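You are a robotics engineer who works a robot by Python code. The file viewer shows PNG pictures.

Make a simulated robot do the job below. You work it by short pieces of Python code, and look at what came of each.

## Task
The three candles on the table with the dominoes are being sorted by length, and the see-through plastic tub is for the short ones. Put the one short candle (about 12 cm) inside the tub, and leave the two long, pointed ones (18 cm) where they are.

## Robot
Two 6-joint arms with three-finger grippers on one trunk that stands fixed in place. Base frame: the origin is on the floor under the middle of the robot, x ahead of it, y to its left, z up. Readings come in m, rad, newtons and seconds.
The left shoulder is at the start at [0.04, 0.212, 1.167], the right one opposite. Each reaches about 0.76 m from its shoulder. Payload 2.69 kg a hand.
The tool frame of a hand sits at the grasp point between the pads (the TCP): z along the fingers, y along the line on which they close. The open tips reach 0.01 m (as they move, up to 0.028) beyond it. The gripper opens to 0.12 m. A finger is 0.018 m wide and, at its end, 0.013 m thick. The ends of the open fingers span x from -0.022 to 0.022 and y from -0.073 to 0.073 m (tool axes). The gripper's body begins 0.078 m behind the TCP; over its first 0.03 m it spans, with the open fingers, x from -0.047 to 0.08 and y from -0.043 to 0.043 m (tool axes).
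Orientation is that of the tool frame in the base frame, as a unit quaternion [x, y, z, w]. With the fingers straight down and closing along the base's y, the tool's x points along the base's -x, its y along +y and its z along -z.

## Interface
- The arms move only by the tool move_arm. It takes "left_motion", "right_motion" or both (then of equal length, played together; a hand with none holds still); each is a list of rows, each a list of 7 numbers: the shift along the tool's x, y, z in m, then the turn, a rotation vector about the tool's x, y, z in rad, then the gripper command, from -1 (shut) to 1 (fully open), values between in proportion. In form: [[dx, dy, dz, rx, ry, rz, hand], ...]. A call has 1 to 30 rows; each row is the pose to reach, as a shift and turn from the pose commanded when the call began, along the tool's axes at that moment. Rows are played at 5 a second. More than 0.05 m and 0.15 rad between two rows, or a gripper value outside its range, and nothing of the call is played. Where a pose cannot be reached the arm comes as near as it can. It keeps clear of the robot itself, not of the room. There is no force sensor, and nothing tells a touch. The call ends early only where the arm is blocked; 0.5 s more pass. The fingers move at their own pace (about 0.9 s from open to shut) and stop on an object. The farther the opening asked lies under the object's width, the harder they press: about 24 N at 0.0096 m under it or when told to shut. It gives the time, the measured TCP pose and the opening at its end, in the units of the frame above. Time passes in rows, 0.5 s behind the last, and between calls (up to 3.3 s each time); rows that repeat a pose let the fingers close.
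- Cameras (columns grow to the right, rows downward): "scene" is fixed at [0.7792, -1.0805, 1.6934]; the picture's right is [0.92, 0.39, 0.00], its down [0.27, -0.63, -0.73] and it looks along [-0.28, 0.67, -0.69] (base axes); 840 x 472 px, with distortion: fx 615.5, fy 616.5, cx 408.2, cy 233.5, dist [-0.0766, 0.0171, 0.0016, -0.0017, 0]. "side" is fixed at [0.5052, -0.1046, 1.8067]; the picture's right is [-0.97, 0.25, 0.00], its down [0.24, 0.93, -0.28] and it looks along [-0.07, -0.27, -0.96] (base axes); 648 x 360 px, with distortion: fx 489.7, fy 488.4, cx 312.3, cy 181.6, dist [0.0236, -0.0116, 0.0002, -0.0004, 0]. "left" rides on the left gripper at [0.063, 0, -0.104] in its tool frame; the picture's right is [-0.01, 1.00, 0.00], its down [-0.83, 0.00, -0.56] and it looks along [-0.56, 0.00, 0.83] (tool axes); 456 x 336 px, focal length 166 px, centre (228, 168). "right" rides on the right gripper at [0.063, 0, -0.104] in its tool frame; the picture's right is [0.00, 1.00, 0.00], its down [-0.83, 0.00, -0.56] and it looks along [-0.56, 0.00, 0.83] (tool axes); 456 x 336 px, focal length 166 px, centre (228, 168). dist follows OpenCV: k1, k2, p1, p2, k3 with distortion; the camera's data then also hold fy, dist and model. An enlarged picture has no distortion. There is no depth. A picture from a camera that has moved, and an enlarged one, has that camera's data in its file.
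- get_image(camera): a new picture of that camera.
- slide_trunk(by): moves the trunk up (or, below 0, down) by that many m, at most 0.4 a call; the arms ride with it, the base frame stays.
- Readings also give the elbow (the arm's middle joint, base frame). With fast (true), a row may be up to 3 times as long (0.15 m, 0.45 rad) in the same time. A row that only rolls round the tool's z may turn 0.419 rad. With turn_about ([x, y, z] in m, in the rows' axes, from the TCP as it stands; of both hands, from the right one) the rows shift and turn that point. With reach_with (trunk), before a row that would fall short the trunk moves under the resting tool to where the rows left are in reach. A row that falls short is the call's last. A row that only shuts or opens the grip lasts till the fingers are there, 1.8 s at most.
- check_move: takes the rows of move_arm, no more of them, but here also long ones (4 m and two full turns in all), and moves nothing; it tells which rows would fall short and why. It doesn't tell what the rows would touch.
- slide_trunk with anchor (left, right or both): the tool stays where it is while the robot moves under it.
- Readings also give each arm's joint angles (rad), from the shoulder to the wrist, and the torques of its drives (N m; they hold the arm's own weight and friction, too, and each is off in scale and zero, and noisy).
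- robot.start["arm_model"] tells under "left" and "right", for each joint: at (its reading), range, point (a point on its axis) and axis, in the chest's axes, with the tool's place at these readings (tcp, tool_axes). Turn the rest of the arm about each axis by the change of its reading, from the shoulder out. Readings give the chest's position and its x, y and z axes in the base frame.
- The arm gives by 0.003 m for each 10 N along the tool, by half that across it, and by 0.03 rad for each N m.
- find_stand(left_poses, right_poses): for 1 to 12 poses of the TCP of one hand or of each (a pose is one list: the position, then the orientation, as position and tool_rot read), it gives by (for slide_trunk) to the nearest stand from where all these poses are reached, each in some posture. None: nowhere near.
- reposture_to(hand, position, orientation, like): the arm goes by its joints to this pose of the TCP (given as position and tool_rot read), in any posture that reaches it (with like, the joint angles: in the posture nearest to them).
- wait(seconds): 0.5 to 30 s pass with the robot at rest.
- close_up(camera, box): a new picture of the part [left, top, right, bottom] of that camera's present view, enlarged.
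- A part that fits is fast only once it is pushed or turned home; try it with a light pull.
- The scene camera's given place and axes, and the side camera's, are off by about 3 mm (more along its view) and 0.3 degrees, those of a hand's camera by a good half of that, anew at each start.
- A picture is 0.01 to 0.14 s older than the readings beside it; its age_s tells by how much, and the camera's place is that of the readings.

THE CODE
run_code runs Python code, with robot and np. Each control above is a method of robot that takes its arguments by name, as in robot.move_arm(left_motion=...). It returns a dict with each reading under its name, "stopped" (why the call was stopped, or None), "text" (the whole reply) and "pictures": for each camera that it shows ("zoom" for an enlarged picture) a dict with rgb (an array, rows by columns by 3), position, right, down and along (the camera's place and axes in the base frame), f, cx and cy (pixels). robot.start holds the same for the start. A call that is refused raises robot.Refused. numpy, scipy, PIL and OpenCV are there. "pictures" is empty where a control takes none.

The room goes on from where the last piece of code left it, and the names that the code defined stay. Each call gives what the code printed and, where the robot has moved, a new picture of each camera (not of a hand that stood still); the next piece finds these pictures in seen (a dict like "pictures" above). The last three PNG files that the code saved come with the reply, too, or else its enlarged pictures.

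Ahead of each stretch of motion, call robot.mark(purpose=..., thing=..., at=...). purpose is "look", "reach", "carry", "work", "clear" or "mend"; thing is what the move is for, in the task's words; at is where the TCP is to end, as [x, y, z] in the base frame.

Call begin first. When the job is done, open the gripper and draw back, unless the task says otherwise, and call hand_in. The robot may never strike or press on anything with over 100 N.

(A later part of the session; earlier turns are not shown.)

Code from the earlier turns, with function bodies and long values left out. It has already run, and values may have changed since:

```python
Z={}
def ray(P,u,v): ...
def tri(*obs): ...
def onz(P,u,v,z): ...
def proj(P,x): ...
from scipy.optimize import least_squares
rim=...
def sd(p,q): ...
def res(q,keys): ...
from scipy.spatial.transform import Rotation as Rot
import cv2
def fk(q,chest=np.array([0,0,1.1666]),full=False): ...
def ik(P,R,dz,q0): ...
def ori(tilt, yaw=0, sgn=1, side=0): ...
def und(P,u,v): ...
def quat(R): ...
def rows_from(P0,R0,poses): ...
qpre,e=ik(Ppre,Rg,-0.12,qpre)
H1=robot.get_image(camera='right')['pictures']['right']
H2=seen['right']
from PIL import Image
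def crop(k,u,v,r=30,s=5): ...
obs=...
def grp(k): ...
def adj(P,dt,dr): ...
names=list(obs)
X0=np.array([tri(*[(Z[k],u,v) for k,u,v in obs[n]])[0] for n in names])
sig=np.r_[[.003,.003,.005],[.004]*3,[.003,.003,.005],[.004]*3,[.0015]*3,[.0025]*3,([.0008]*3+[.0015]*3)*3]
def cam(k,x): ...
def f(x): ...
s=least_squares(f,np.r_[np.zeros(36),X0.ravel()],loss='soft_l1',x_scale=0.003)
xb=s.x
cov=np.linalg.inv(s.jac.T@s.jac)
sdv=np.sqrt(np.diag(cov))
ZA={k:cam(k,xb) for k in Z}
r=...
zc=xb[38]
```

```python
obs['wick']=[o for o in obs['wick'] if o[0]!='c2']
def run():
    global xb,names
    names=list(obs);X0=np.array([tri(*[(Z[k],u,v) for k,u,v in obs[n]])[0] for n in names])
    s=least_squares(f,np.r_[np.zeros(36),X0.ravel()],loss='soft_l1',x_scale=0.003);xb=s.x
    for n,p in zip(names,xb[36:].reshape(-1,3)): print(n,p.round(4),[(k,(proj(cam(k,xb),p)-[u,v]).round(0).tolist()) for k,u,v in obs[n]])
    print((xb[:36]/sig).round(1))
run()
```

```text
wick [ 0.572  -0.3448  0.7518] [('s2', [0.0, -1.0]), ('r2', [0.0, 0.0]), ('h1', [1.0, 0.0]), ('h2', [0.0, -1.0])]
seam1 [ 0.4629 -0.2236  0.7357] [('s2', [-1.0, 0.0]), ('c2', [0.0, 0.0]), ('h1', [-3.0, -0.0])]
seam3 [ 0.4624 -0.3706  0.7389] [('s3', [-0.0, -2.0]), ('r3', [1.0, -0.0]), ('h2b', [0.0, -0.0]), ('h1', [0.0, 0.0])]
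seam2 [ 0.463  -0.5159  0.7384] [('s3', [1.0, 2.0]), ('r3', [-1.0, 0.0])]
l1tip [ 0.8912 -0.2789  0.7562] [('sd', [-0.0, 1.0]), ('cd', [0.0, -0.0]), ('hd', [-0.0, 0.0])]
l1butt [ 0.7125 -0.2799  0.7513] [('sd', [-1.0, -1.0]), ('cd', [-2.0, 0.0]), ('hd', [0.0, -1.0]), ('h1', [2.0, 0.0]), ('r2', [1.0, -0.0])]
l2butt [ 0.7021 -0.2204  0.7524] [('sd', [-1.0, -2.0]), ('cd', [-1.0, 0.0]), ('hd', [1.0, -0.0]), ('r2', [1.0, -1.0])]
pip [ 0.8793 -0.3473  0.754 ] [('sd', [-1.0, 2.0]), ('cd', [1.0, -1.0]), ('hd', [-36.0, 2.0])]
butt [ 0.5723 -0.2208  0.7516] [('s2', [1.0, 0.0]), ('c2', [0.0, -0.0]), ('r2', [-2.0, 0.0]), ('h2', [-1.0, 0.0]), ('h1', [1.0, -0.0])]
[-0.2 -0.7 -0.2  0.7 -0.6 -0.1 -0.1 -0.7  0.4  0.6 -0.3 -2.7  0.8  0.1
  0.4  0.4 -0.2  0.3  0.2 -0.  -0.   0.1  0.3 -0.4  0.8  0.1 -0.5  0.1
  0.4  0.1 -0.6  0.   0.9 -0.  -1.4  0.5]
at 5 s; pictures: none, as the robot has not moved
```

```python
obs['pip']=obs['pip'][:2]+[('hd',318,293)];run()
ZA={k:cam(k,xb) for k in Z}
C=np.array([0.5722,-0.279,0.7515])
Pc=np.array([0.5723,-0.2771,0.8645]);Rc=ori(5)
def ease(n): 
    t=np.arange(1,n+1)/n;return t*t*(3-2*t)
from scipy.spatial.transform import Slerp
def go(poses,check=True):
    global Pc,Rc
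    rows=rows_from(Pc,Rc,poses)
    if check:
        t=robot.check_move(right_motion=rows)['text'].split('\n')[0];print(t)
        if 'would fall short' in t: return None
    r=robot.move_arm(right_motion=rows);Pc,Rc=np.array(poses[-1][0]),poses[-1][1]
    print(r['stopped'],r['right_position'],'cmd',Pc.round(4),r['right_tool_rot'],r['right_opening'],r['right_joint angles'],r['right_joint torques'])
    return r
def line(P,R,g0,g1,n,P0_=None,R0_=None):
    P0_=Pc if P0_ is None else P0_;R0_=Rc if R0_ is None else R0_
    sl=Slerp([0,1],Rot.from_matrix([R0_,R]))
    return [(P0_+(P-P0_)*s,sl(s).as_matrix(),g0+(g1-g0)*min(1,1.6*(i+1)/n)) for i,s in enumerate(ease(n))]
Rg=ori(4.5)
Pg=C-Rg[:,2]*0.0215
robot.mark(purpose='reach',thing='short candle',at=Pg.round(4).tolist())
r=go(line(Pg-Rg[:,2]*0.014,Rg,1,-0.2,6))
Z['cg']=robot.close_up(camera='scene',box=[430,235,520,325])['pictures']['zoom']
Z['hg']=robot.close_up(camera='right',box=[140,70,320,220])['pictures']['zoom']
```

```text
wick [ 0.572  -0.3447  0.7519] [('s2', [0.0, -1.0]), ('r2', [0.0, 0.0]), ('h1', [1.0, 0.0]), ('h2', [0.0, -1.0])]
seam1 [ 0.4629 -0.2235  0.7366] [('s2', [-1.0, 0.0]), ('c2', [0.0, 0.0]), ('h1', [-4.0, -0.0])]
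seam3 [ 0.4624 -0.3707  0.7389] [('s3', [-0.0, -2.0]), ('r3', [1.0, -0.0]), ('h2b', [0.0, -0.0]), ('h1', [0.0, 0.0])]
seam2 [ 0.463  -0.5158  0.7384] [('s3', [1.0, 2.0]), ('r3', [-1.0, 0.0])]
l1tip [ 0.8914 -0.279   0.7559] [('sd', [-0.0, 1.0]), ('cd', [1.0, -1.0]), ('hd', [-1.0, 1.0])]
l1butt [ 0.7125 -0.2799  0.7512] [('sd', [-1.0, -1.0]), ('cd', [-1.0, 0.0]), ('hd', [0.0, -0.0]), ('h1', [2.0, 0.0]), ('r2', [1.0, -0.0])]
l2butt [ 0.7022 -0.2203  0.7522] [('sd', [-1.0, -2.0]), ('cd', [-0.0, 0.0]), ('hd', [1.0, -0.0]), ('r2', [1.0, -1.0])]
pip [ 0.879  -0.3476  0.7522] [('sd', [0.0, 2.0]), ('cd', [0.0, 0.0]), ('hd', [-0.0, 1.0])]
butt [ 0.5723 -0.2207  0.7519] [('s2', [1.0, 1.0]), ('c2', [0.0, -0.0]), ('r2', [-2.0, 0.0]), ('h2', [-1.0, 0.0]), ('h1', [1.0, -0.0])]
[-0.3 -0.6 -0.1  0.6 -0.6 -0.1 -0.1 -0.6  0.2  0.7 -0.2 -1.9  0.7  0.1
  0.4  0.3 -0.1  0.2  0.2 -0.  -0.   0.2  0.3 -0.4  0.8  0.1 -0.5  0.1
  0.4  0.1 -0.7  0.   0.8 -0.1 -1.   0.4]
every row is in reach
None [0.5705, -0.2786, 0.7875] cmd [ 0.5694 -0.279   0.7869] [0.706, 0.707, 0.027, 0.027] 0.0473 [1.173, 0.136, 0.0, 0.712, 0.065, -1.81, 1.463] [14.28, 0.44, -0.03, 3.85, -0.06, -0.01, -0.04]
at 7 s; pictures: scene, right, side, 062_zoom.png, 063_zoom.png
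```

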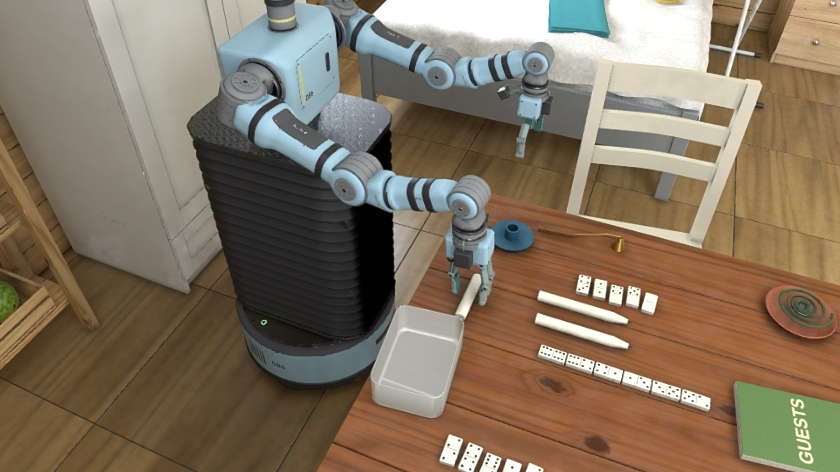

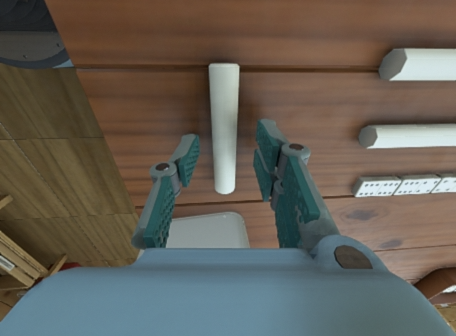

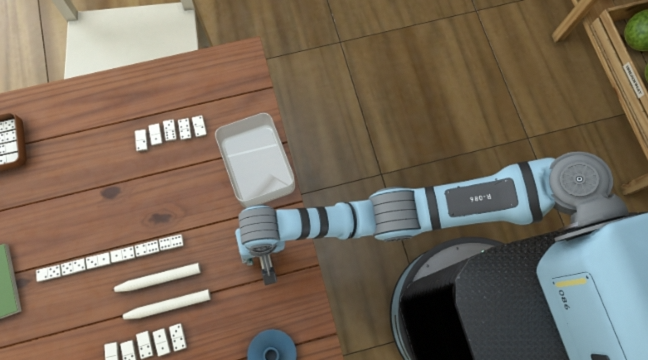

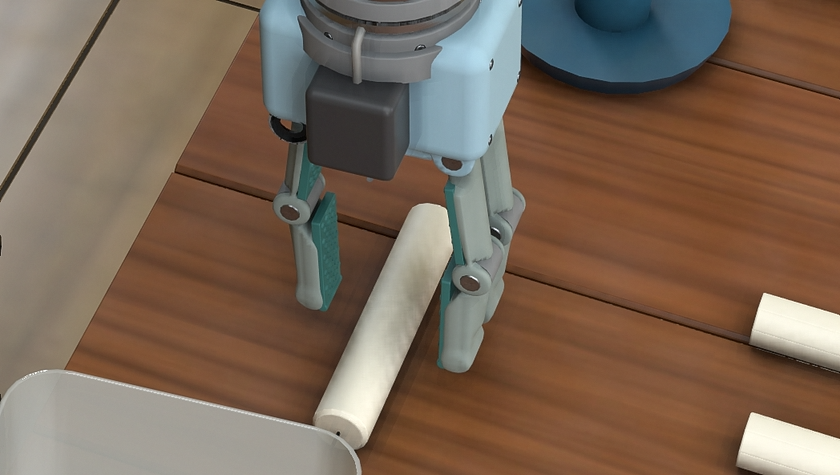

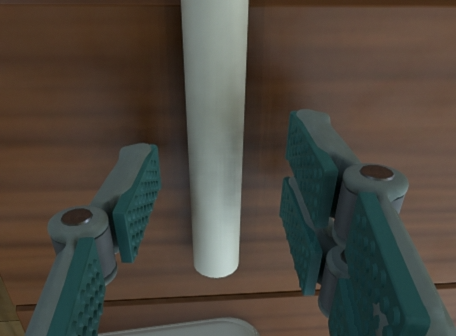

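```python
Pm=np.array(r['right_position']);Rm=Rot.from_quat(r['right_tool_rot']).as_matrix()
hg=adj(Z['hg'],xb[12:15],xb[15:18]);cg=cam('cg',xb)
def on_plane(P,u,v,p0,n):
    o,d=ray(P,u,v);return o+d*((p0-o)@n)/(d@n)
for nm,uv,xo in [('single tip +x',(157,146),0.009),('double tip +x',(292,112),0.022),('double2 +x',(285,178),-0.004)]:
    p=on_plane(hg,*uv,Pm+Rm[:,0]*xo,Rm[:,0]);print(nm,(Rm.T@(p-Pm)).round(4),p.round(4))
for nm,uv,xo in [('single tip -x',(326,310),-0.009),('single tip +x',(341,280),0.009),('double -x',(441,367),-0.022)]:
    p=on_plane(cg,*uv,Pm+Rm[:,0]*xo,Rm[:,0]);print('scene',nm,(Rm.T@(p-Pm)).round(4),p.round(4))
print(tri((hg,157,146),(cg,341,280)))
for v,a,b in [(2,181,249),(130,187,243),(260,193,239)]:
    A,B=onz(hg,a,v,0.7515),onz(hg,b,v,0.7515);print(((A+B)/2).round(4),np.linalg.norm(A-B).round(4))
print(Rm.T@(C-Pm))
```

```text
single tip +x [ 0.009  -0.0233  0.0258] [ 0.5492 -0.2696  0.76  ]
double tip +x [0.022  0.026  0.0261] [ 0.5983 -0.2566  0.7635]
double2 +x [-0.004   0.0259  0.0254] [ 0.5983 -0.2826  0.7641]
scene single tip -x [-0.009  -0.0227  0.027 ] [ 0.5499 -0.2876  0.7588]
scene single tip +x [ 0.009  -0.0231  0.0285] [ 0.5496 -0.2696  0.7573]
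scene double -x [-0.022   0.0275  0.0266] [ 0.6    -0.3006  0.7631]
(array([ 0.5494, -0.2703,  0.7581]), [0.0004, 0.0004])
[ 0.5718 -0.2234  0.7515] 0.0224
[ 0.5716 -0.267   0.7515] 0.0221
[ 0.5717 -0.3334  0.7515] 0.0227
[-0.00040046 -0.0010531   0.03602472]
at 7 s; pictures: none, as the robot has not moved
```

```python
Pg=Pc+Rg[:,2]*0.0145-Rg[:,1]*0.002
robot.mark(purpose='reach',thing='short candle',at=Pg.round(4).tolist())
poses=line(Pg,Rg,-0.2,-0.2,3)+[(Pg,Rg,-1)]
r=go(poses)
Z['cg2']=robot.close_up(camera='scene',box=[430,235,520,325])['pictures']['zoom']
Z['hg2']=robot.close_up(camera='right',box=[140,50,320,220])['pictures']['zoom']
```

```text
every row is in reach
None [0.5683, -0.2794, 0.7737] cmd [ 0.5686 -0.279   0.7723] [0.706, 0.707, 0.028, 0.027] 0.0218 [1.136, 0.138, 0.0, 0.728, 0.07, -1.787, 1.464] [14.22, 0.85, 0.06, 3.36, -0.09, 0.05, -0.06]
at 8 s; pictures: scene, right, side, 067_zoom.png, 068_zoom.png
```

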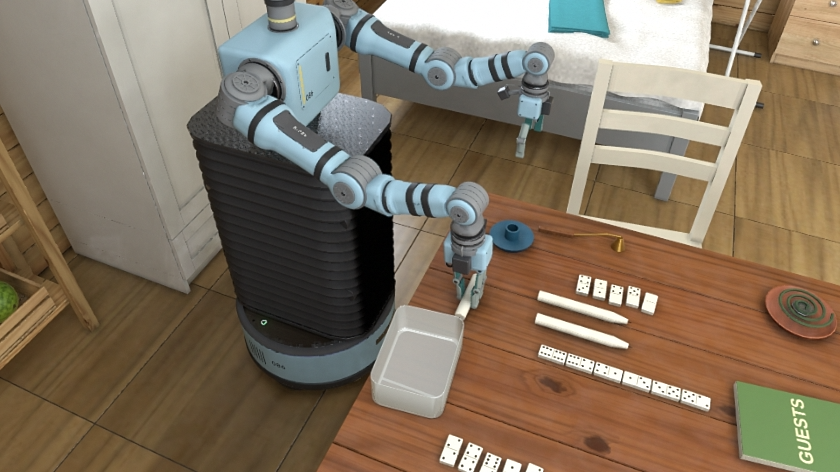

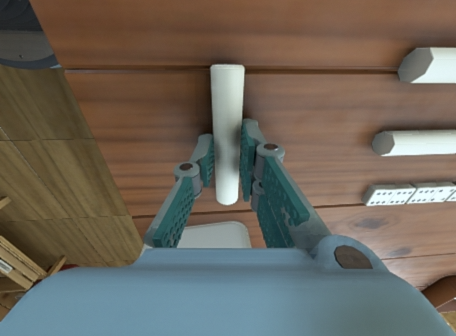

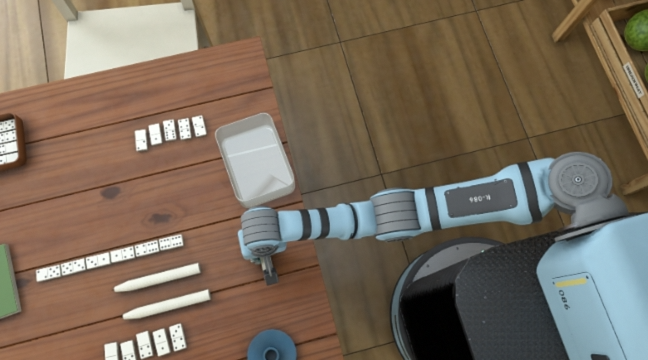

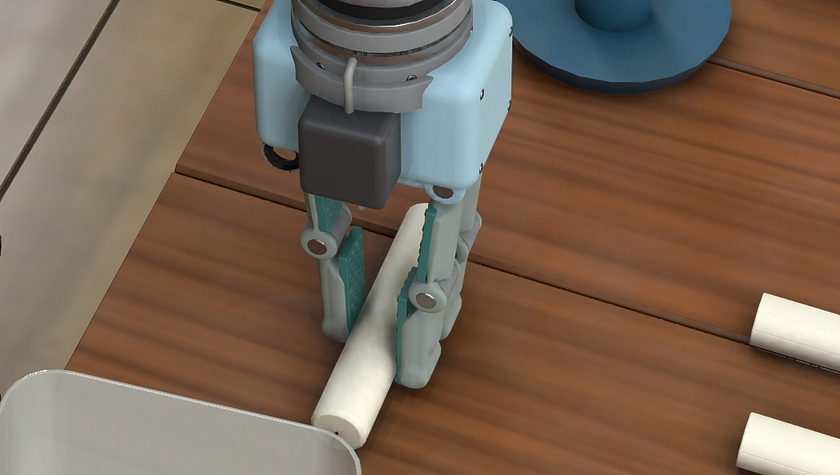

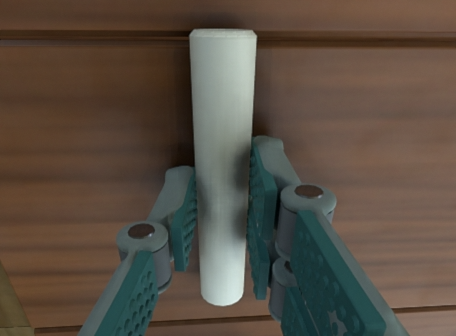

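```python
r_=least_squares(lambda q:[sd(onz(ZA[k],u,v,q[6]),q[:6]) for k in rim for u,v in rim[k]],[0.54,-0.47,0,0.06,0.09,0.02,0.8]);TUB=r_.x;print(TUB.round(4))
Cin=Rg.T@(np.array([0.571,-0.279,0.7515])-np.array([0.5683,-0.2794,0.7737]));print(Cin)
Rt=ori(10.5,6)
ty=np.array([-np.sin(TUB[2]),np.cos(TUB[2]),0])
Ct=np.array([TUB[0],TUB[1],0.757])+ty*0.007
Pt=Ct-Rt@Cin
print(Pt,ik(Pt,Rt,-0.12,qpre)[0].round(2))
Pup=Pt+np.array([0,0,0.072])
from scipy.interpolate import PchipInterpolator
kn=np.array([Pc,Pc+[-0.001,0,0.04],Pc+[-0.004,-0.016,0.078],Pc+[-0.012,-0.06,0.093],Pup+[0.008,0.05,0.013],Pup])
dd=np.r_[0,np.cumsum(np.linalg.norm(np.diff(kn,axis=0),axis=1))];sp=PchipInterpolator(dd/dd[-1],kn)
sl=Slerp([0,1],Rot.from_matrix([Rc,Rt]))
poses=[]
for s_ in ease(14):
    w=np.clip((s_-0.15)/0.8,0,1);poses.append((sp(s_),sl(w).as_matrix(),-1))
for p,R,g in poses:
    q,e=ik(p,R,-0.12,qpre);print(p.round(3),q.round(2),round(e,4))
robot.mark(purpose='carry',thing='short candle',at=Pt.round(4).tolist())
r=go(poses)
Z['ct']=robot.close_up(camera='scene',box=[345,270,495,425])['pictures']['zoom']
Z['ht']=robot.close_up(camera='right',box=[110,30,340,255])['pictures']['zoom']
```

```text
[ 0.5428 -0.4767  0.1079  0.064   0.0892  0.0179  0.8091]
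[0.0004     0.00094988 0.0223434 ]
[ 0.53707788 -0.47063112  0.77879616] [ 1.21  0.53  0.    0.48  0.28 -1.58  1.  ]
[ 0.569 -0.279  0.776] [ 1.15  0.14  0.    0.71  0.07 -1.79  1.46] 0.0
[ 0.568 -0.279  0.787] [ 1.16  0.14  0.    0.73  0.07 -1.82  1.47] 0.0
[ 0.568 -0.279  0.804] [ 1.19  0.14  0.    0.75  0.06 -1.86  1.47] 0.0
[ 0.567 -0.281  0.825] [ 1.21  0.14  0.    0.78  0.07 -1.91  1.46] 0.0
[ 0.565 -0.292  0.848] [ 1.24  0.17  0.    0.82  0.08 -1.96  1.43] 0.0
[ 0.561 -0.313  0.86 ] [ 1.25  0.22  0.    0.84  0.1  -1.99  1.38] 0.0
[ 0.556 -0.342  0.865] [ 1.25  0.28  0.    0.85  0.14 -1.99  1.33] 0.0
[ 0.552 -0.37   0.865] [ 1.25  0.34  0.    0.84  0.17 -1.97  1.27] 0.0
[ 0.548 -0.396  0.865] [ 1.26  0.4   0.    0.8   0.2  -1.94  1.21] 0.0
[ 0.545 -0.421  0.864] [ 1.28  0.45  0.    0.74  0.22 -1.89  1.15] 0.0
[ 0.542 -0.441  0.861] [ 1.29  0.49  0.    0.68  0.23 -1.85  1.09] 0.0
[ 0.539 -0.457  0.856] [ 1.31  0.52  0.    0.62  0.24 -1.8   1.05] 0.0
[ 0.538 -0.467  0.852] [ 1.33  0.53  0.    0.56  0.23 -1.76  1.02] 0.0
[ 0.537 -0.471  0.851] [ 1.34  0.54  0.    0.53  0.23 -1.75  1.01] 0.0
every row is in reach
None [0.5371, -0.4714, 0.8514] cmd [ 0.5371 -0.4706  0.8508] [0.668, 0.739, 0.067, 0.061] 0.0 [1.326, 0.541, 0.0, 0.56, 0.236, -1.765, 1.014] [12.96, 1.71, 0.03, 3.47, 0.3, 0.11, -0.02]
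at 12 s; pictures: scene, right, side, 072_zoom.png, 073_zoom.png
```

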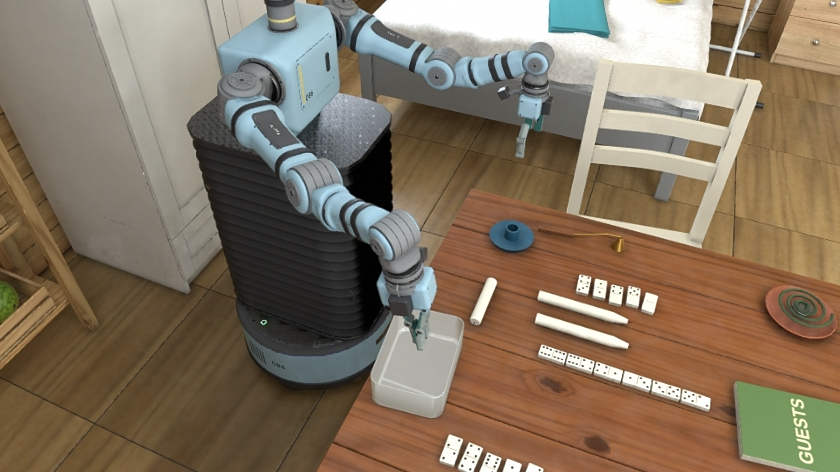

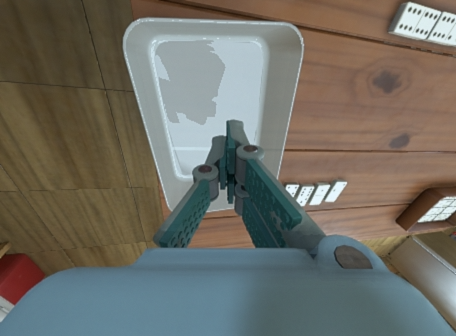

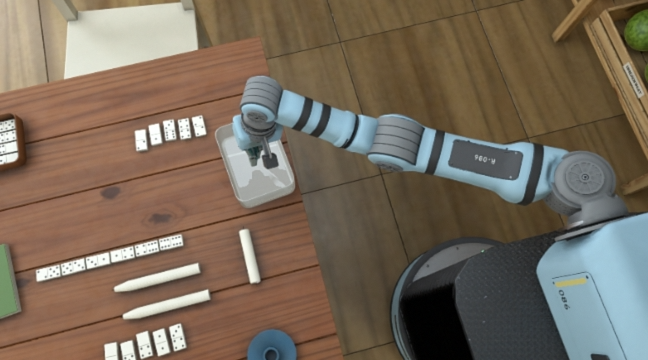

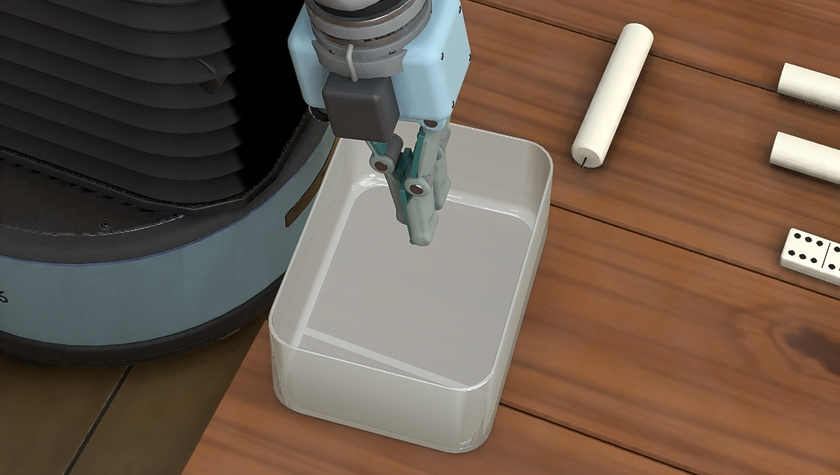

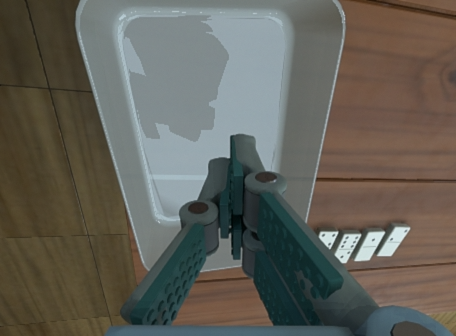

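```python
r3_=r;H3=seen['right']
Z['s4']=robot.close_up(camera='side',box=[195,220,305,292])['pictures']['zoom']
Z['c4']=robot.close_up(camera='scene',box=[445,265,525,335])['pictures']['zoom']
Z['h4']=robot.close_up(camera='right',box=[280,0,456,130])['pictures']['zoom']
```

```text
at 12 s; pictures: 075_zoom.png, 076_zoom.png, 077_zoom.png
```

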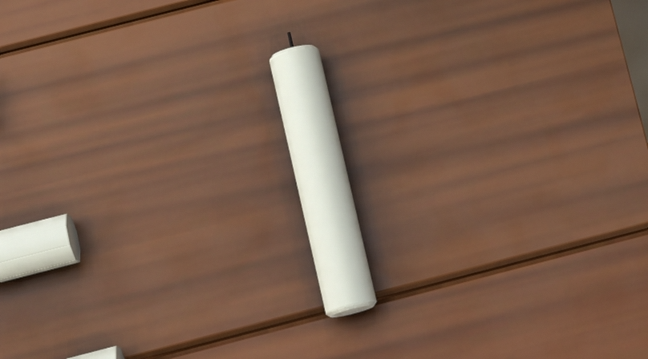

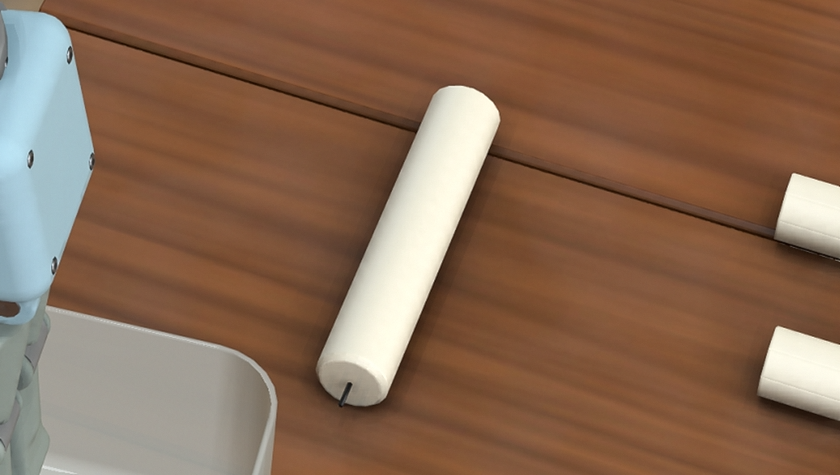

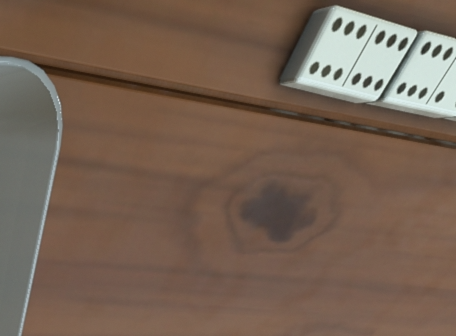

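```python
import os
print(sorted(os.listdir('.'))[-30:])
s4,c4=cam('s4',xb),cam('c4',xb)
print('wicktip',tri((s4,289,32),(c4,341,406)))
print('wickbase',tri((s4,293,53),(c4,349,384)))
print('butt',tri((s4,351,310),(c4,467,109)))
print('old butt',tri((ZA['s2'],346,324),(ZA['c2'],471,108)))
for z in (0.745,0.748,0.7515):
    print(z,'D side',np.linalg.norm(onz(s4,269,59,z)-onz(s4,319,49,z)).round(4),'D hg',np.linalg.norm(onz(hg,187,130,z)-onz(hg,243,130,z)).round(4))
def ortho(P,z,x0=0.45,x1=0.85,y0=-0.55,y1=-0.18,res=0.0006):
    xs=np.arange(x0,x1,res);ys=np.arange(y1,y0,-res);X,Y=np.meshgrid(xs,ys)
    r=np.dstack([X,Y,np.full_like(X,z)])-P['position'];w=r@P['along']
    u=P['cx']+P['f']*(r@P['right'])/w;v=P['cy']+P['f']*(r@P['down'])/w
    return cv2.remap(np.asarray(P['rgb']),(u-0.5).astype('f4'),(v-0.5).astype('f4'),cv2.INTER_CUBIC)
Z['h5']=robot.close_up(camera='right',box=[110,0,330,160])['pictures']['zoom']
A=[ortho(adj(P,xb[12:15],xb[15:18]),0.74) for P in (robot.start['pictures']['right'],H1,H2,H3)]
Image.fromarray(np.vstack([np.hstack(A[:2]),np.hstack(A[2:])])).save('ortho.png')
a=Image.fromarray(Z['cg2']['rgb']).crop((280,190,520,460)).resize((960,1080),Image.BICUBIC);a.save('grip.png')
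a=Image.fromarray(Z['hg2']['rgb']).crop((120,110,340,320)).resize((880,840),Image.BICUBIC);a.save('grip2.png')
```

```text
['.link', '.mark', '.new', '.shown', 'now.json', 'pics', 'printed.txt']
wicktip (array([ 0.6036, -0.3442,  0.7517]), [0.0005, 0.0005])
wickbase (array([ 0.6034, -0.3349,  0.7509]), [0.0, 0.0])
butt (array([ 0.6026, -0.2202,  0.7522]), [0.0002, 0.0002])
old butt (array([ 0.5724, -0.2211,  0.7522]), [0.0002, 0.0002])
0.745 D side 0.0223 D hg 0.0231
0.748 D side 0.0223 D hg 0.0226
0.7515 D side 0.0222 D hg 0.0221
at 12 s; pictures: ortho.png, grip.png, grip2.png
```

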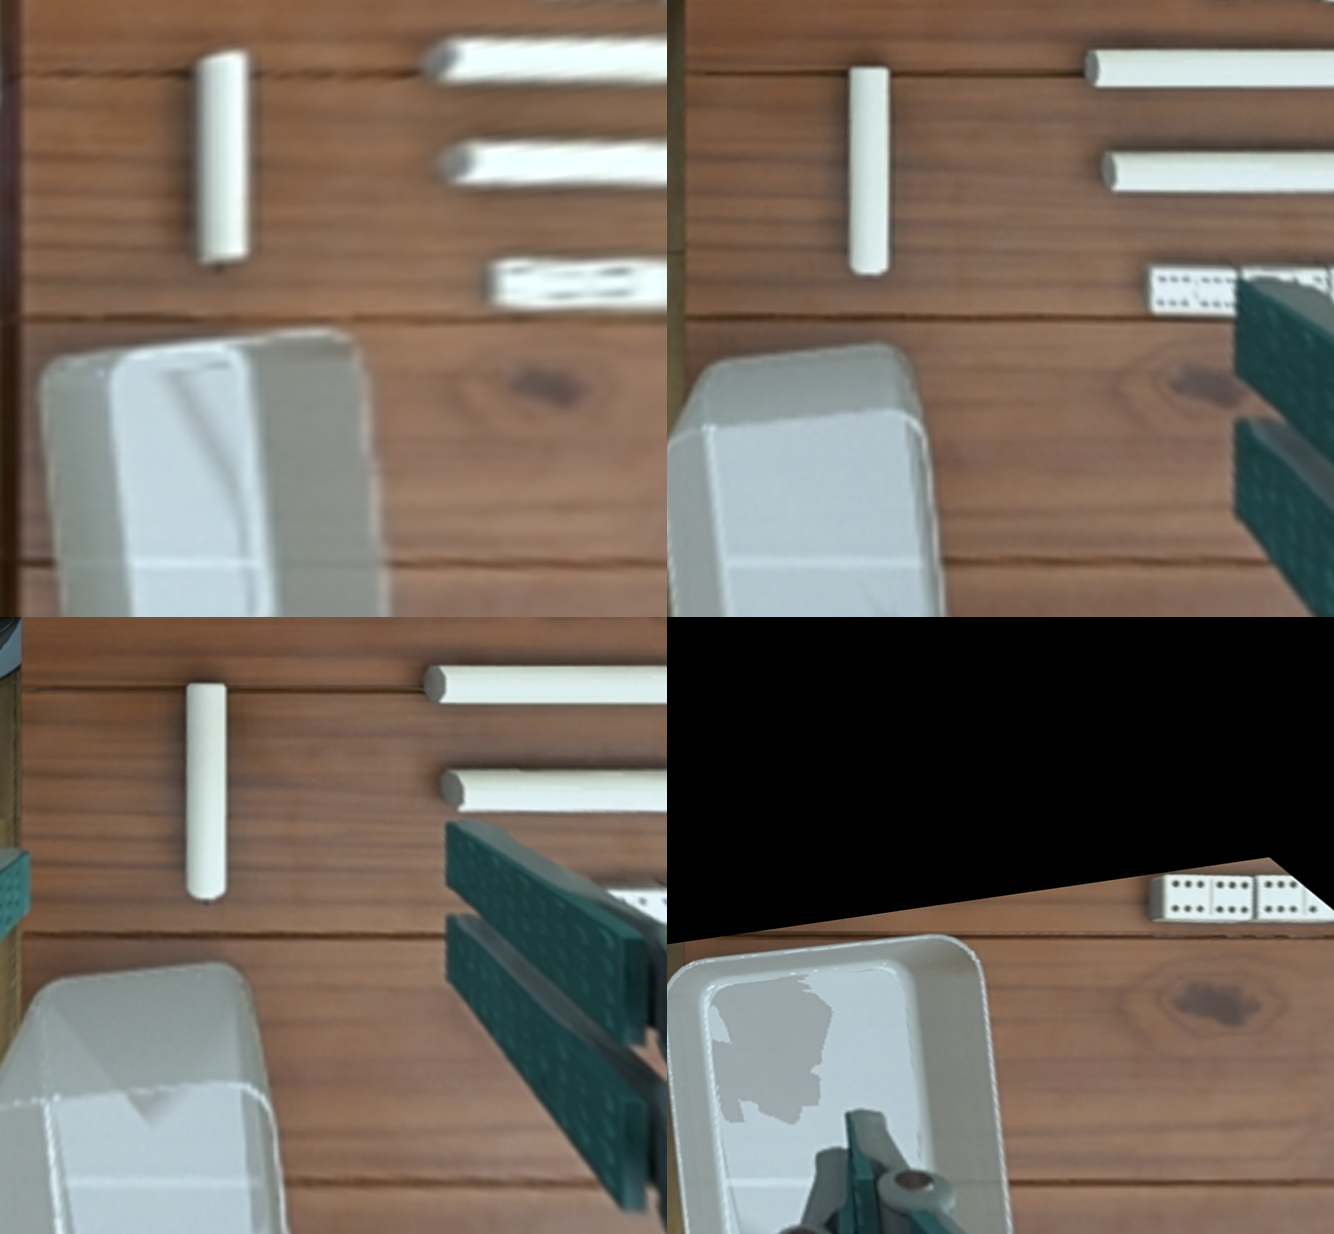

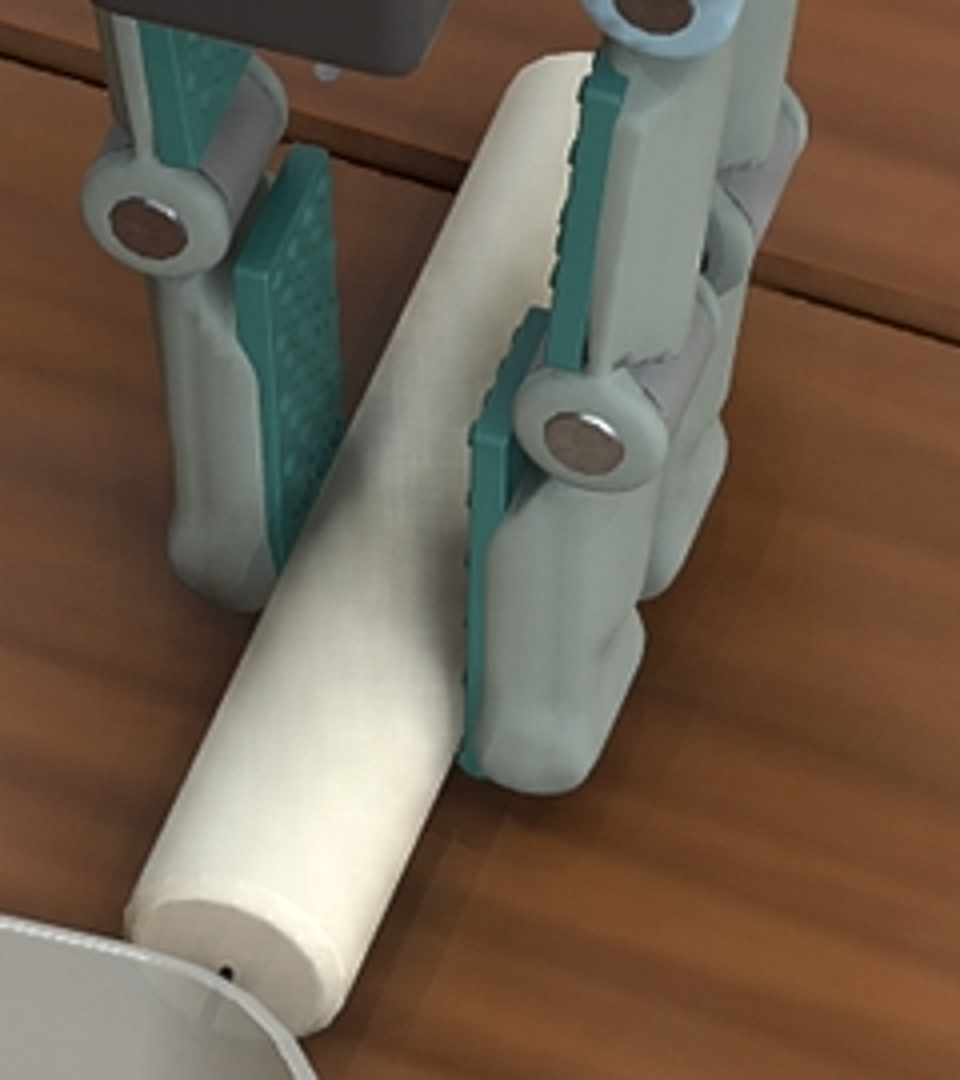

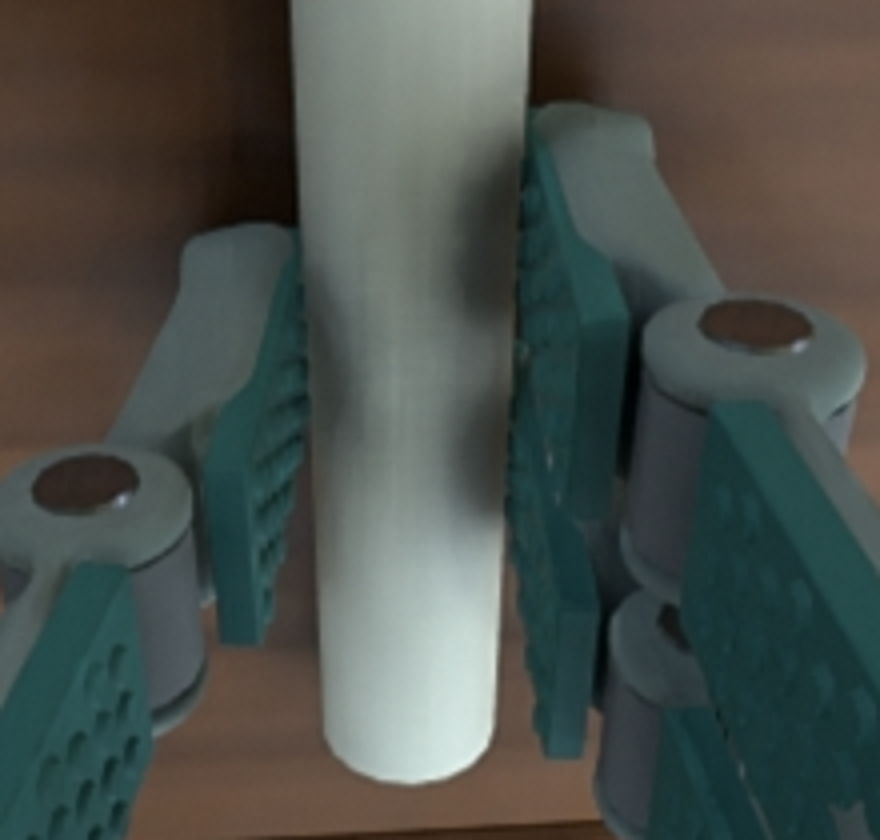

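```python
Pm2=np.array([0.5683,-0.2794,0.7737]);Rm2=Rot.from_quat([0.706,0.707,0.028,0.027]).as_matrix()
hg2=adj(Z['hg2'],xb[12:15],xb[15:18]);cg2=cam('cg2',xb)
for nm,P,uv,xo in [('h single tip',hg2,(297/4+120,230/4+110),0.009),('h single top',hg2,(245/4+120,465/4+110),0.009),('h single top-',hg2,(265/4+120,645/4+110),-0.009),('h dbl tip',hg2,(528/4+120,108/4+110),0.022),('h dbl top',hg2,(583/4+120,322/4+110),0.022),('h dbl top-',hg2,(548/4+120,757/4+110),-0.022),
  ('c dbl tip',cg2,(463/4+280,772/4+190),-0.022),('c dbl top',cg2,(476/4+280,432/4+190),-0.022),('c single top',cg2,(268/4+280,270/4+190),-0.009),('c single top+',cg2,(329/4+280,153/4+190),0.009)]:
    p=on_plane(P,*uv,Pm2+Rm2[:,0]*xo,Rm2[:,0]);print(nm,(Rm2.T@(p-Pm2)).round(4),p.round(4))
for a,b in [((245/4+120,465/4+110),(329/4+280,153/4+190)),((265/4+120,645/4+110),(268/4+280,270/4+190)),((548/4+120,757/4+110),(476/4+280,432/4+190))]:
    p,e=tri((hg2,*a),(cg2,*b));print('tri',(Rm2.T@(p-Pm2)).round(4),e)
p,e=tri((hg2,223.5,33),(cg2,437,227));print('butt',p,(Rm2.T@(p-Pm2)).round(4),e)
p,e=tri((hg2,222,291),(cg2,340,430));print('wick end',p,(Rm2.T@(p-Pm2)).round(4),e)
for v,a,b in [(45,190.5,256.5),(110,193,253)]:
    o,d1=ray(hg2,a,v);o,d2=ray(hg2,b,v);ax=np.array([0,1.,0]);d1-=ax*(d1@ax);d2-=ax*(d2@ax);d1/=np.linalg.norm(d1);d2/=np.linalg.norm(d2)
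    ang=np.arccos(d1@d2);m=(d1+d2)/np.linalg.norm(d1+d2)
    print([(D,(o+m*D/2/np.sin(ang/2))[[0,2]].round(4).tolist()) for D in (0.022,0.0225)])
for x in (0.603,0.57,0.555):
  for t in (0,2,4,8,9,10,11):
    R=ori(t);P=np.array([x,-0.278,0.7515])-R[:,2]*0.018;q,e=ik(P,R,-0.12,qpre)
    if e<1e-4: print(x,t,q.round(2))
```

```text
h single tip [ 0.009  -0.011   0.0272] [ 0.5594 -0.2704  0.7457]
h single top [ 0.009  -0.0116 -0.0192] [ 0.5553 -0.2704  0.7919]
h single top- [-0.009  -0.0111 -0.0192] [ 0.5557 -0.2884  0.792 ]
h dbl tip [0.022  0.0129 0.0276] [ 0.5833 -0.2573  0.7472]
h dbl top [ 0.022   0.0133 -0.0207] [ 0.5799 -0.2574  0.7954]
h dbl top- [-0.022   0.0136 -0.0193] [ 0.5804 -0.3014  0.7939]
c dbl tip [-0.022   0.0132  0.0279] [ 0.5837 -0.3013  0.7469]
c dbl top [-0.022   0.0145 -0.0196] [ 0.5812 -0.3014  0.7943]
c single top [-0.009  -0.0104 -0.0195] [ 0.5564 -0.2884  0.7924]
c single top+ [ 0.009  -0.0108 -0.0176] [ 0.5562 -0.2704  0.7904]
tri [ 0.0085 -0.0111 -0.0182] [0.0006, 0.0006]
tri [-0.0088 -0.0108 -0.0193] [0.0003, 0.0003]
tri [-0.0218  0.014  -0.0193] [0.0004, 0.0004]
butt [ 0.5722 -0.2211  0.7489] [0.0583 0.002  0.0251] [0.0008, 0.0008]
wick end [ 0.572  -0.3358  0.7526] [-0.0564  0.002   0.0212] [0.0012, 0.0012]
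[(0.022, [0.5712, 0.7519]), (0.0225, [0.5714, 0.749])]
[(0.022, [0.5711, 0.7525]), (0.0225, [0.5713, 0.7497])]
0.603 9 [ 1.29  0.13  0.    0.36  0.05 -1.5   1.45]
0.603 10 [ 1.23  0.13  0.    0.5   0.06 -1.56  1.46]
0.603 11 [ 1.19  0.13  0.    0.59  0.07 -1.59  1.46]
0.57 2 [ 1.23  0.13  0.    0.5   0.05 -1.71  1.46]
0.57 4 [ 1.16  0.13  0.    0.67  0.06 -1.76  1.46]
0.57 8 [ 1.05  0.14  0.    0.89  0.09 -1.8   1.48]
0.57 9 [ 1.03  0.14  0.    0.93  0.1  -1.81  1.48]
0.57 10 [ 1.01  0.15  0.    0.97  0.1  -1.81  1.49]
0.57 11 [ 0.99  0.15  0.    1.01  0.11 -1.81  1.49]
0.555 0 [ 1.17  0.13  0.    0.64  0.05 -1.82  1.46]
0.555 2 [ 1.11  0.14  0.    0.77  0.07 -1.85  1.47]
0.555 4 [ 1.06  0.14  0.    0.87  0.08 -1.87  1.48]
0.555 8 [ 0.98  0.15  0.    1.04  0.11 -1.88  1.49]
0.555 9 [ 0.96  0.15  0.    1.07  0.11 -1.88  1.49]
0.555 10 [ 0.94  0.16  0.    1.11  0.12 -1.88  1.5 ]
0.555 11 [ 0.93  0.16  0.    1.14  0.12 -1.88  1.5 ]
at 12 s; pictures: none, as the robot has not moved
```

```python
C=np.array([0.603,-0.278,0.7515])
Ra=ori(10.5)
Pa=C-Ra[:,2]*0.027-Ra[:,1]*0.001
print(Pa)
kn=np.array([Pc,Pc+[0.012,0.05,0.008],[0.572,-0.345,0.856],Pa-Ra[:,2]*0.055+[0,-0.012,0],Pa-Ra[:,2]*0.025,Pa])
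dd=np.r_[0,np.cumsum(np.linalg.norm(np.diff(kn,axis=0),axis=1))];sp=PchipInterpolator(dd/dd[-1],kn)
sl=Slerp([0,1],Rot.from_matrix([Rc,Ra]))
poses=[(sp(s_),sl(min(1,s_/0.7)).as_matrix(),min(-0.23,-1+0.2*(i+1))) for i,s_ in enumerate(ease(12))]
for p,R,g in poses:
    q,e=ik(p,R,-0.12,qpre);print(p.round(3),q.round(2),round(e,4),round(g,2))
robot.mark(purpose='mend',thing='short candle',at=Pa.round(4).tolist())
r=go(poses)
Z['cg3']=robot.close_up(camera='scene',box=[445,245,535,335])['pictures']['zoom']
Z['hg3']=robot.close_up(camera='right',box=[140,50,320,220])['pictures']['zoom']
```

```text
[ 0.59709639 -0.278       0.77786565]
[ 0.538 -0.466  0.852] [ 1.33  0.53  0.    0.57  0.23 -1.77  1.02] 0.0 -0.8
[ 0.541 -0.453  0.855] [ 1.3   0.51  0.    0.64  0.24 -1.81  1.07] 0.0 -0.6
[ 0.546 -0.433  0.858] [ 1.27  0.47  0.    0.72  0.24 -1.85  1.13] 0.0 -0.4
[ 0.553 -0.408  0.859] [ 1.25  0.42  0.    0.78  0.22 -1.88  1.2 ] 0.0 -0.23
[ 0.561 -0.38   0.858] [ 1.24  0.36  0.    0.81  0.19 -1.89  1.26] 0.0 -0.23
[ 0.57  -0.351  0.856] [ 1.24  0.3   0.    0.82  0.16 -1.89  1.33] 0.0 -0.23
[ 0.579 -0.32   0.85 ] [ 1.24  0.23  0.    0.82  0.12 -1.88  1.4 ] 0.0 -0.23
[ 0.586 -0.294  0.836] [ 1.22  0.17  0.    0.8   0.09 -1.84  1.45] 0.0 -0.23
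[ 0.59  -0.281  0.817] [ 1.2   0.14  0.    0.76  0.08 -1.78  1.46] 0.0 -0.23
[ 0.594 -0.278  0.796] [ 1.19  0.13  0.    0.7   0.07 -1.71  1.47] 0.0 -0.23
[ 0.596 -0.278  0.783] [ 1.19  0.13  0.    0.64  0.07 -1.65  1.46] 0.0 -0.23
[ 0.597 -0.278  0.778] [ 1.19  0.13  0.    0.62  0.07 -1.63  1.46] 0.0 -0.23
every row is in reach
None [0.5959, -0.2776, 0.7779] cmd [ 0.5971 -0.278   0.7779] [0.704, 0.704, 0.064, 0.066] 0.0458 [1.189, 0.127, 0.0, 0.625, 0.065, -1.634, 1.466] [14.37, 0.62, -0.01, 4.0, 0.14, 0.12, -0.05]
at 14 s; pictures: scene, right, side, 081_zoom.png, 082_zoom.png
```

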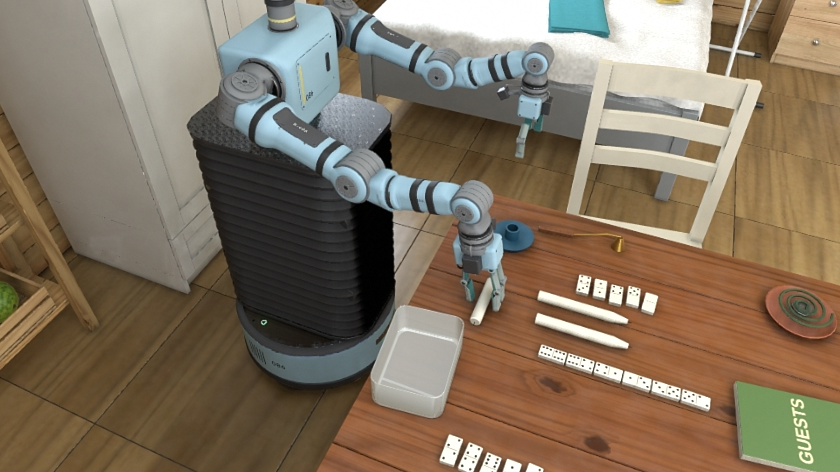

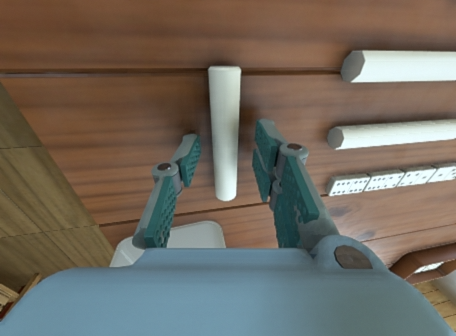

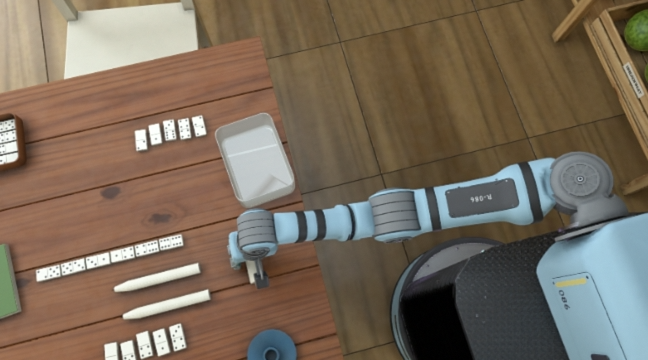

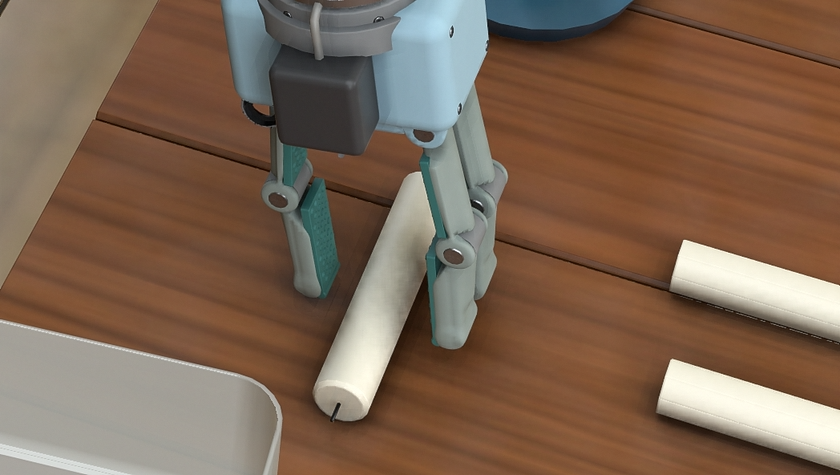

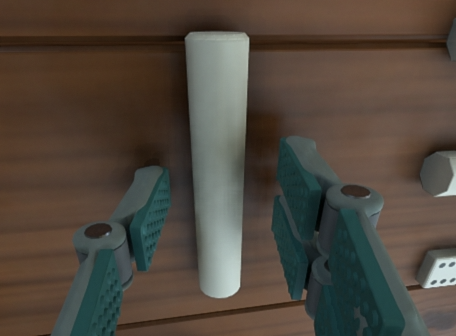

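```python
poses=[]
tip0=(Pc+Rc[:,2]*0.028)[0]
for i,s_ in enumerate(ease(9)):
    a=10.5*(1-s_);R=ori(a);xt=tip0+(0.559-tip0)*s_;ar=np.radians(a)
    z=0.7405+0.028*np.cos(ar)+0.033*np.sin(ar)+0.002*max(0,1-(i+1)/2)-0.001*s_**3
    poses.append((np.array([xt-0.028*np.sin(ar),-0.278,z]),R,-0.23 if i<4 else -0.4))
G=0.015/0.06-1
poses.append((poses[-1][0],poses[-1][1],G))
for p,R,g in poses:
    q,e=ik(p,R,-0.12,qpre);print(p.round(4),q.round(2),round(e,4),round(g,2))
robot.mark(purpose='mend',thing='short candle',at=poses[-1][0].round(4).tolist())
r=go(poses)
Z['cg4']=robot.close_up(camera='scene',box=[420,240,510,330])['pictures']['zoom']
Z['hg4']=robot.close_up(camera='right',box=[140,50,320,220])['pictures']['zoom']
```

```text
[ 0.5958 -0.278   0.7749] [ 1.19  0.13  0.    0.61  0.07 -1.63  1.46] 0.0 -0.23
[ 0.5923 -0.278   0.7734] [ 1.19  0.13  0.    0.61  0.07 -1.64  1.46] 0.0 -0.23
[ 0.5872 -0.278   0.7727] [ 1.19  0.13  0.    0.6   0.06 -1.66  1.46] 0.0 -0.23
[ 0.5812 -0.278   0.7718] [ 1.19  0.13  0.    0.6   0.06 -1.69  1.46] 0.0 -0.23
[ 0.5749 -0.278   0.7707] [ 1.2   0.13  0.    0.59  0.06 -1.71  1.46] 0.0 -0.4
[ 0.5689 -0.278   0.7696] [ 1.2   0.13  0.    0.58  0.05 -1.73  1.46] 0.0 -0.4
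[ 0.5638 -0.278   0.7686] [ 1.2   0.13  0.    0.57  0.05 -1.75  1.46] 0.0 -0.4
[ 0.5603 -0.278   0.7678] [ 1.2   0.13  0.    0.56  0.05 -1.76  1.46] 0.0 -0.4
[ 0.559  -0.278   0.7675] [ 1.2   0.13  0.    0.56  0.05 -1.77  1.46] 0.0 -0.4
[ 0.559  -0.278   0.7675] [ 1.2   0.13  0.    0.56  0.05 -1.77  1.46] 0.0 -0.75
every row is in reach
None [0.5577, -0.2783, 0.7677] cmd [ 0.559  -0.278   0.7675] [0.707, 0.707, 0.001, 0.001] 0.0213 [1.196, 0.131, 0.0, 0.585, 0.051, -1.782, 1.459] [13.67, 0.89, 0.02, 3.05, -0.13, 0.08, -0.04]
at 17 s; pictures: scene, right, side, 086_zoom.png, 087_zoom.png
```

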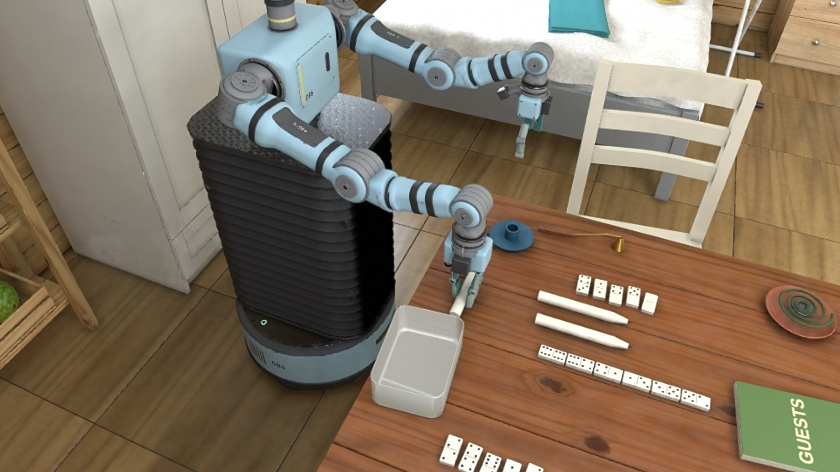

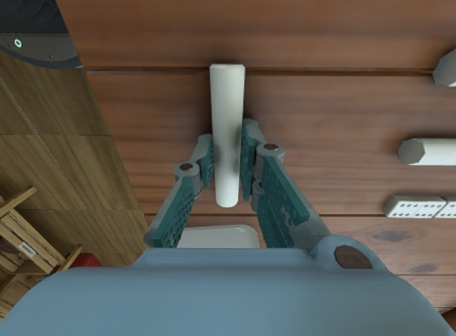

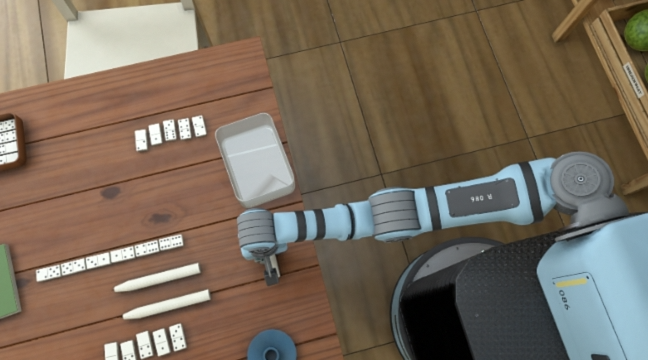

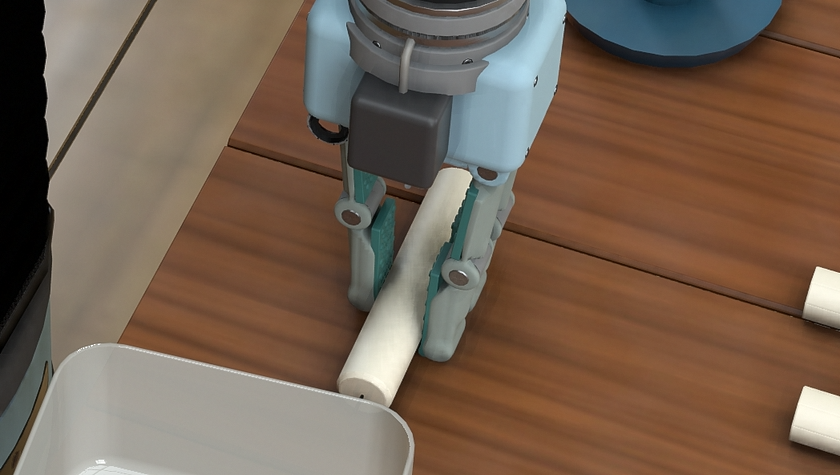

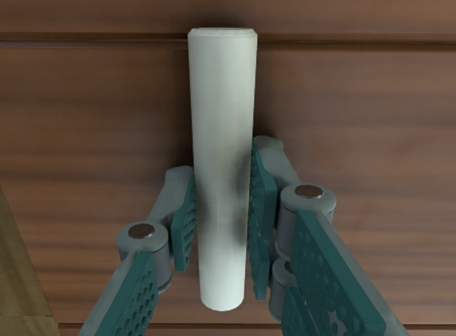

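```python
robot.mark(purpose='carry',thing='short candle',at=[0.538,-0.471,0.774])
r=go(line(Pc+[0,0,0.02],ori(0.5),G,G,3))
Z['cg5']=robot.close_up(camera='scene',box=[420,240,510,330])['pictures']['zoom']
Z['hg5']=robot.close_up(camera='right',box=[140,50,320,220])['pictures']['zoom']
```

```text
every row is in reach
None [0.5598, -0.2778, 0.7862] cmd [ 0.559  -0.278   0.7875] [0.707, 0.707, 0.004, 0.001] 0.0213 [1.215, 0.133, 0.0, 0.623, 0.051, -1.836, 1.461] [14.57, 0.33, 0.1, 3.86, -0.05, -0.03, -0.08]
at 18 s; pictures: scene, right, side, 091_zoom.png, 092_zoom.png
```

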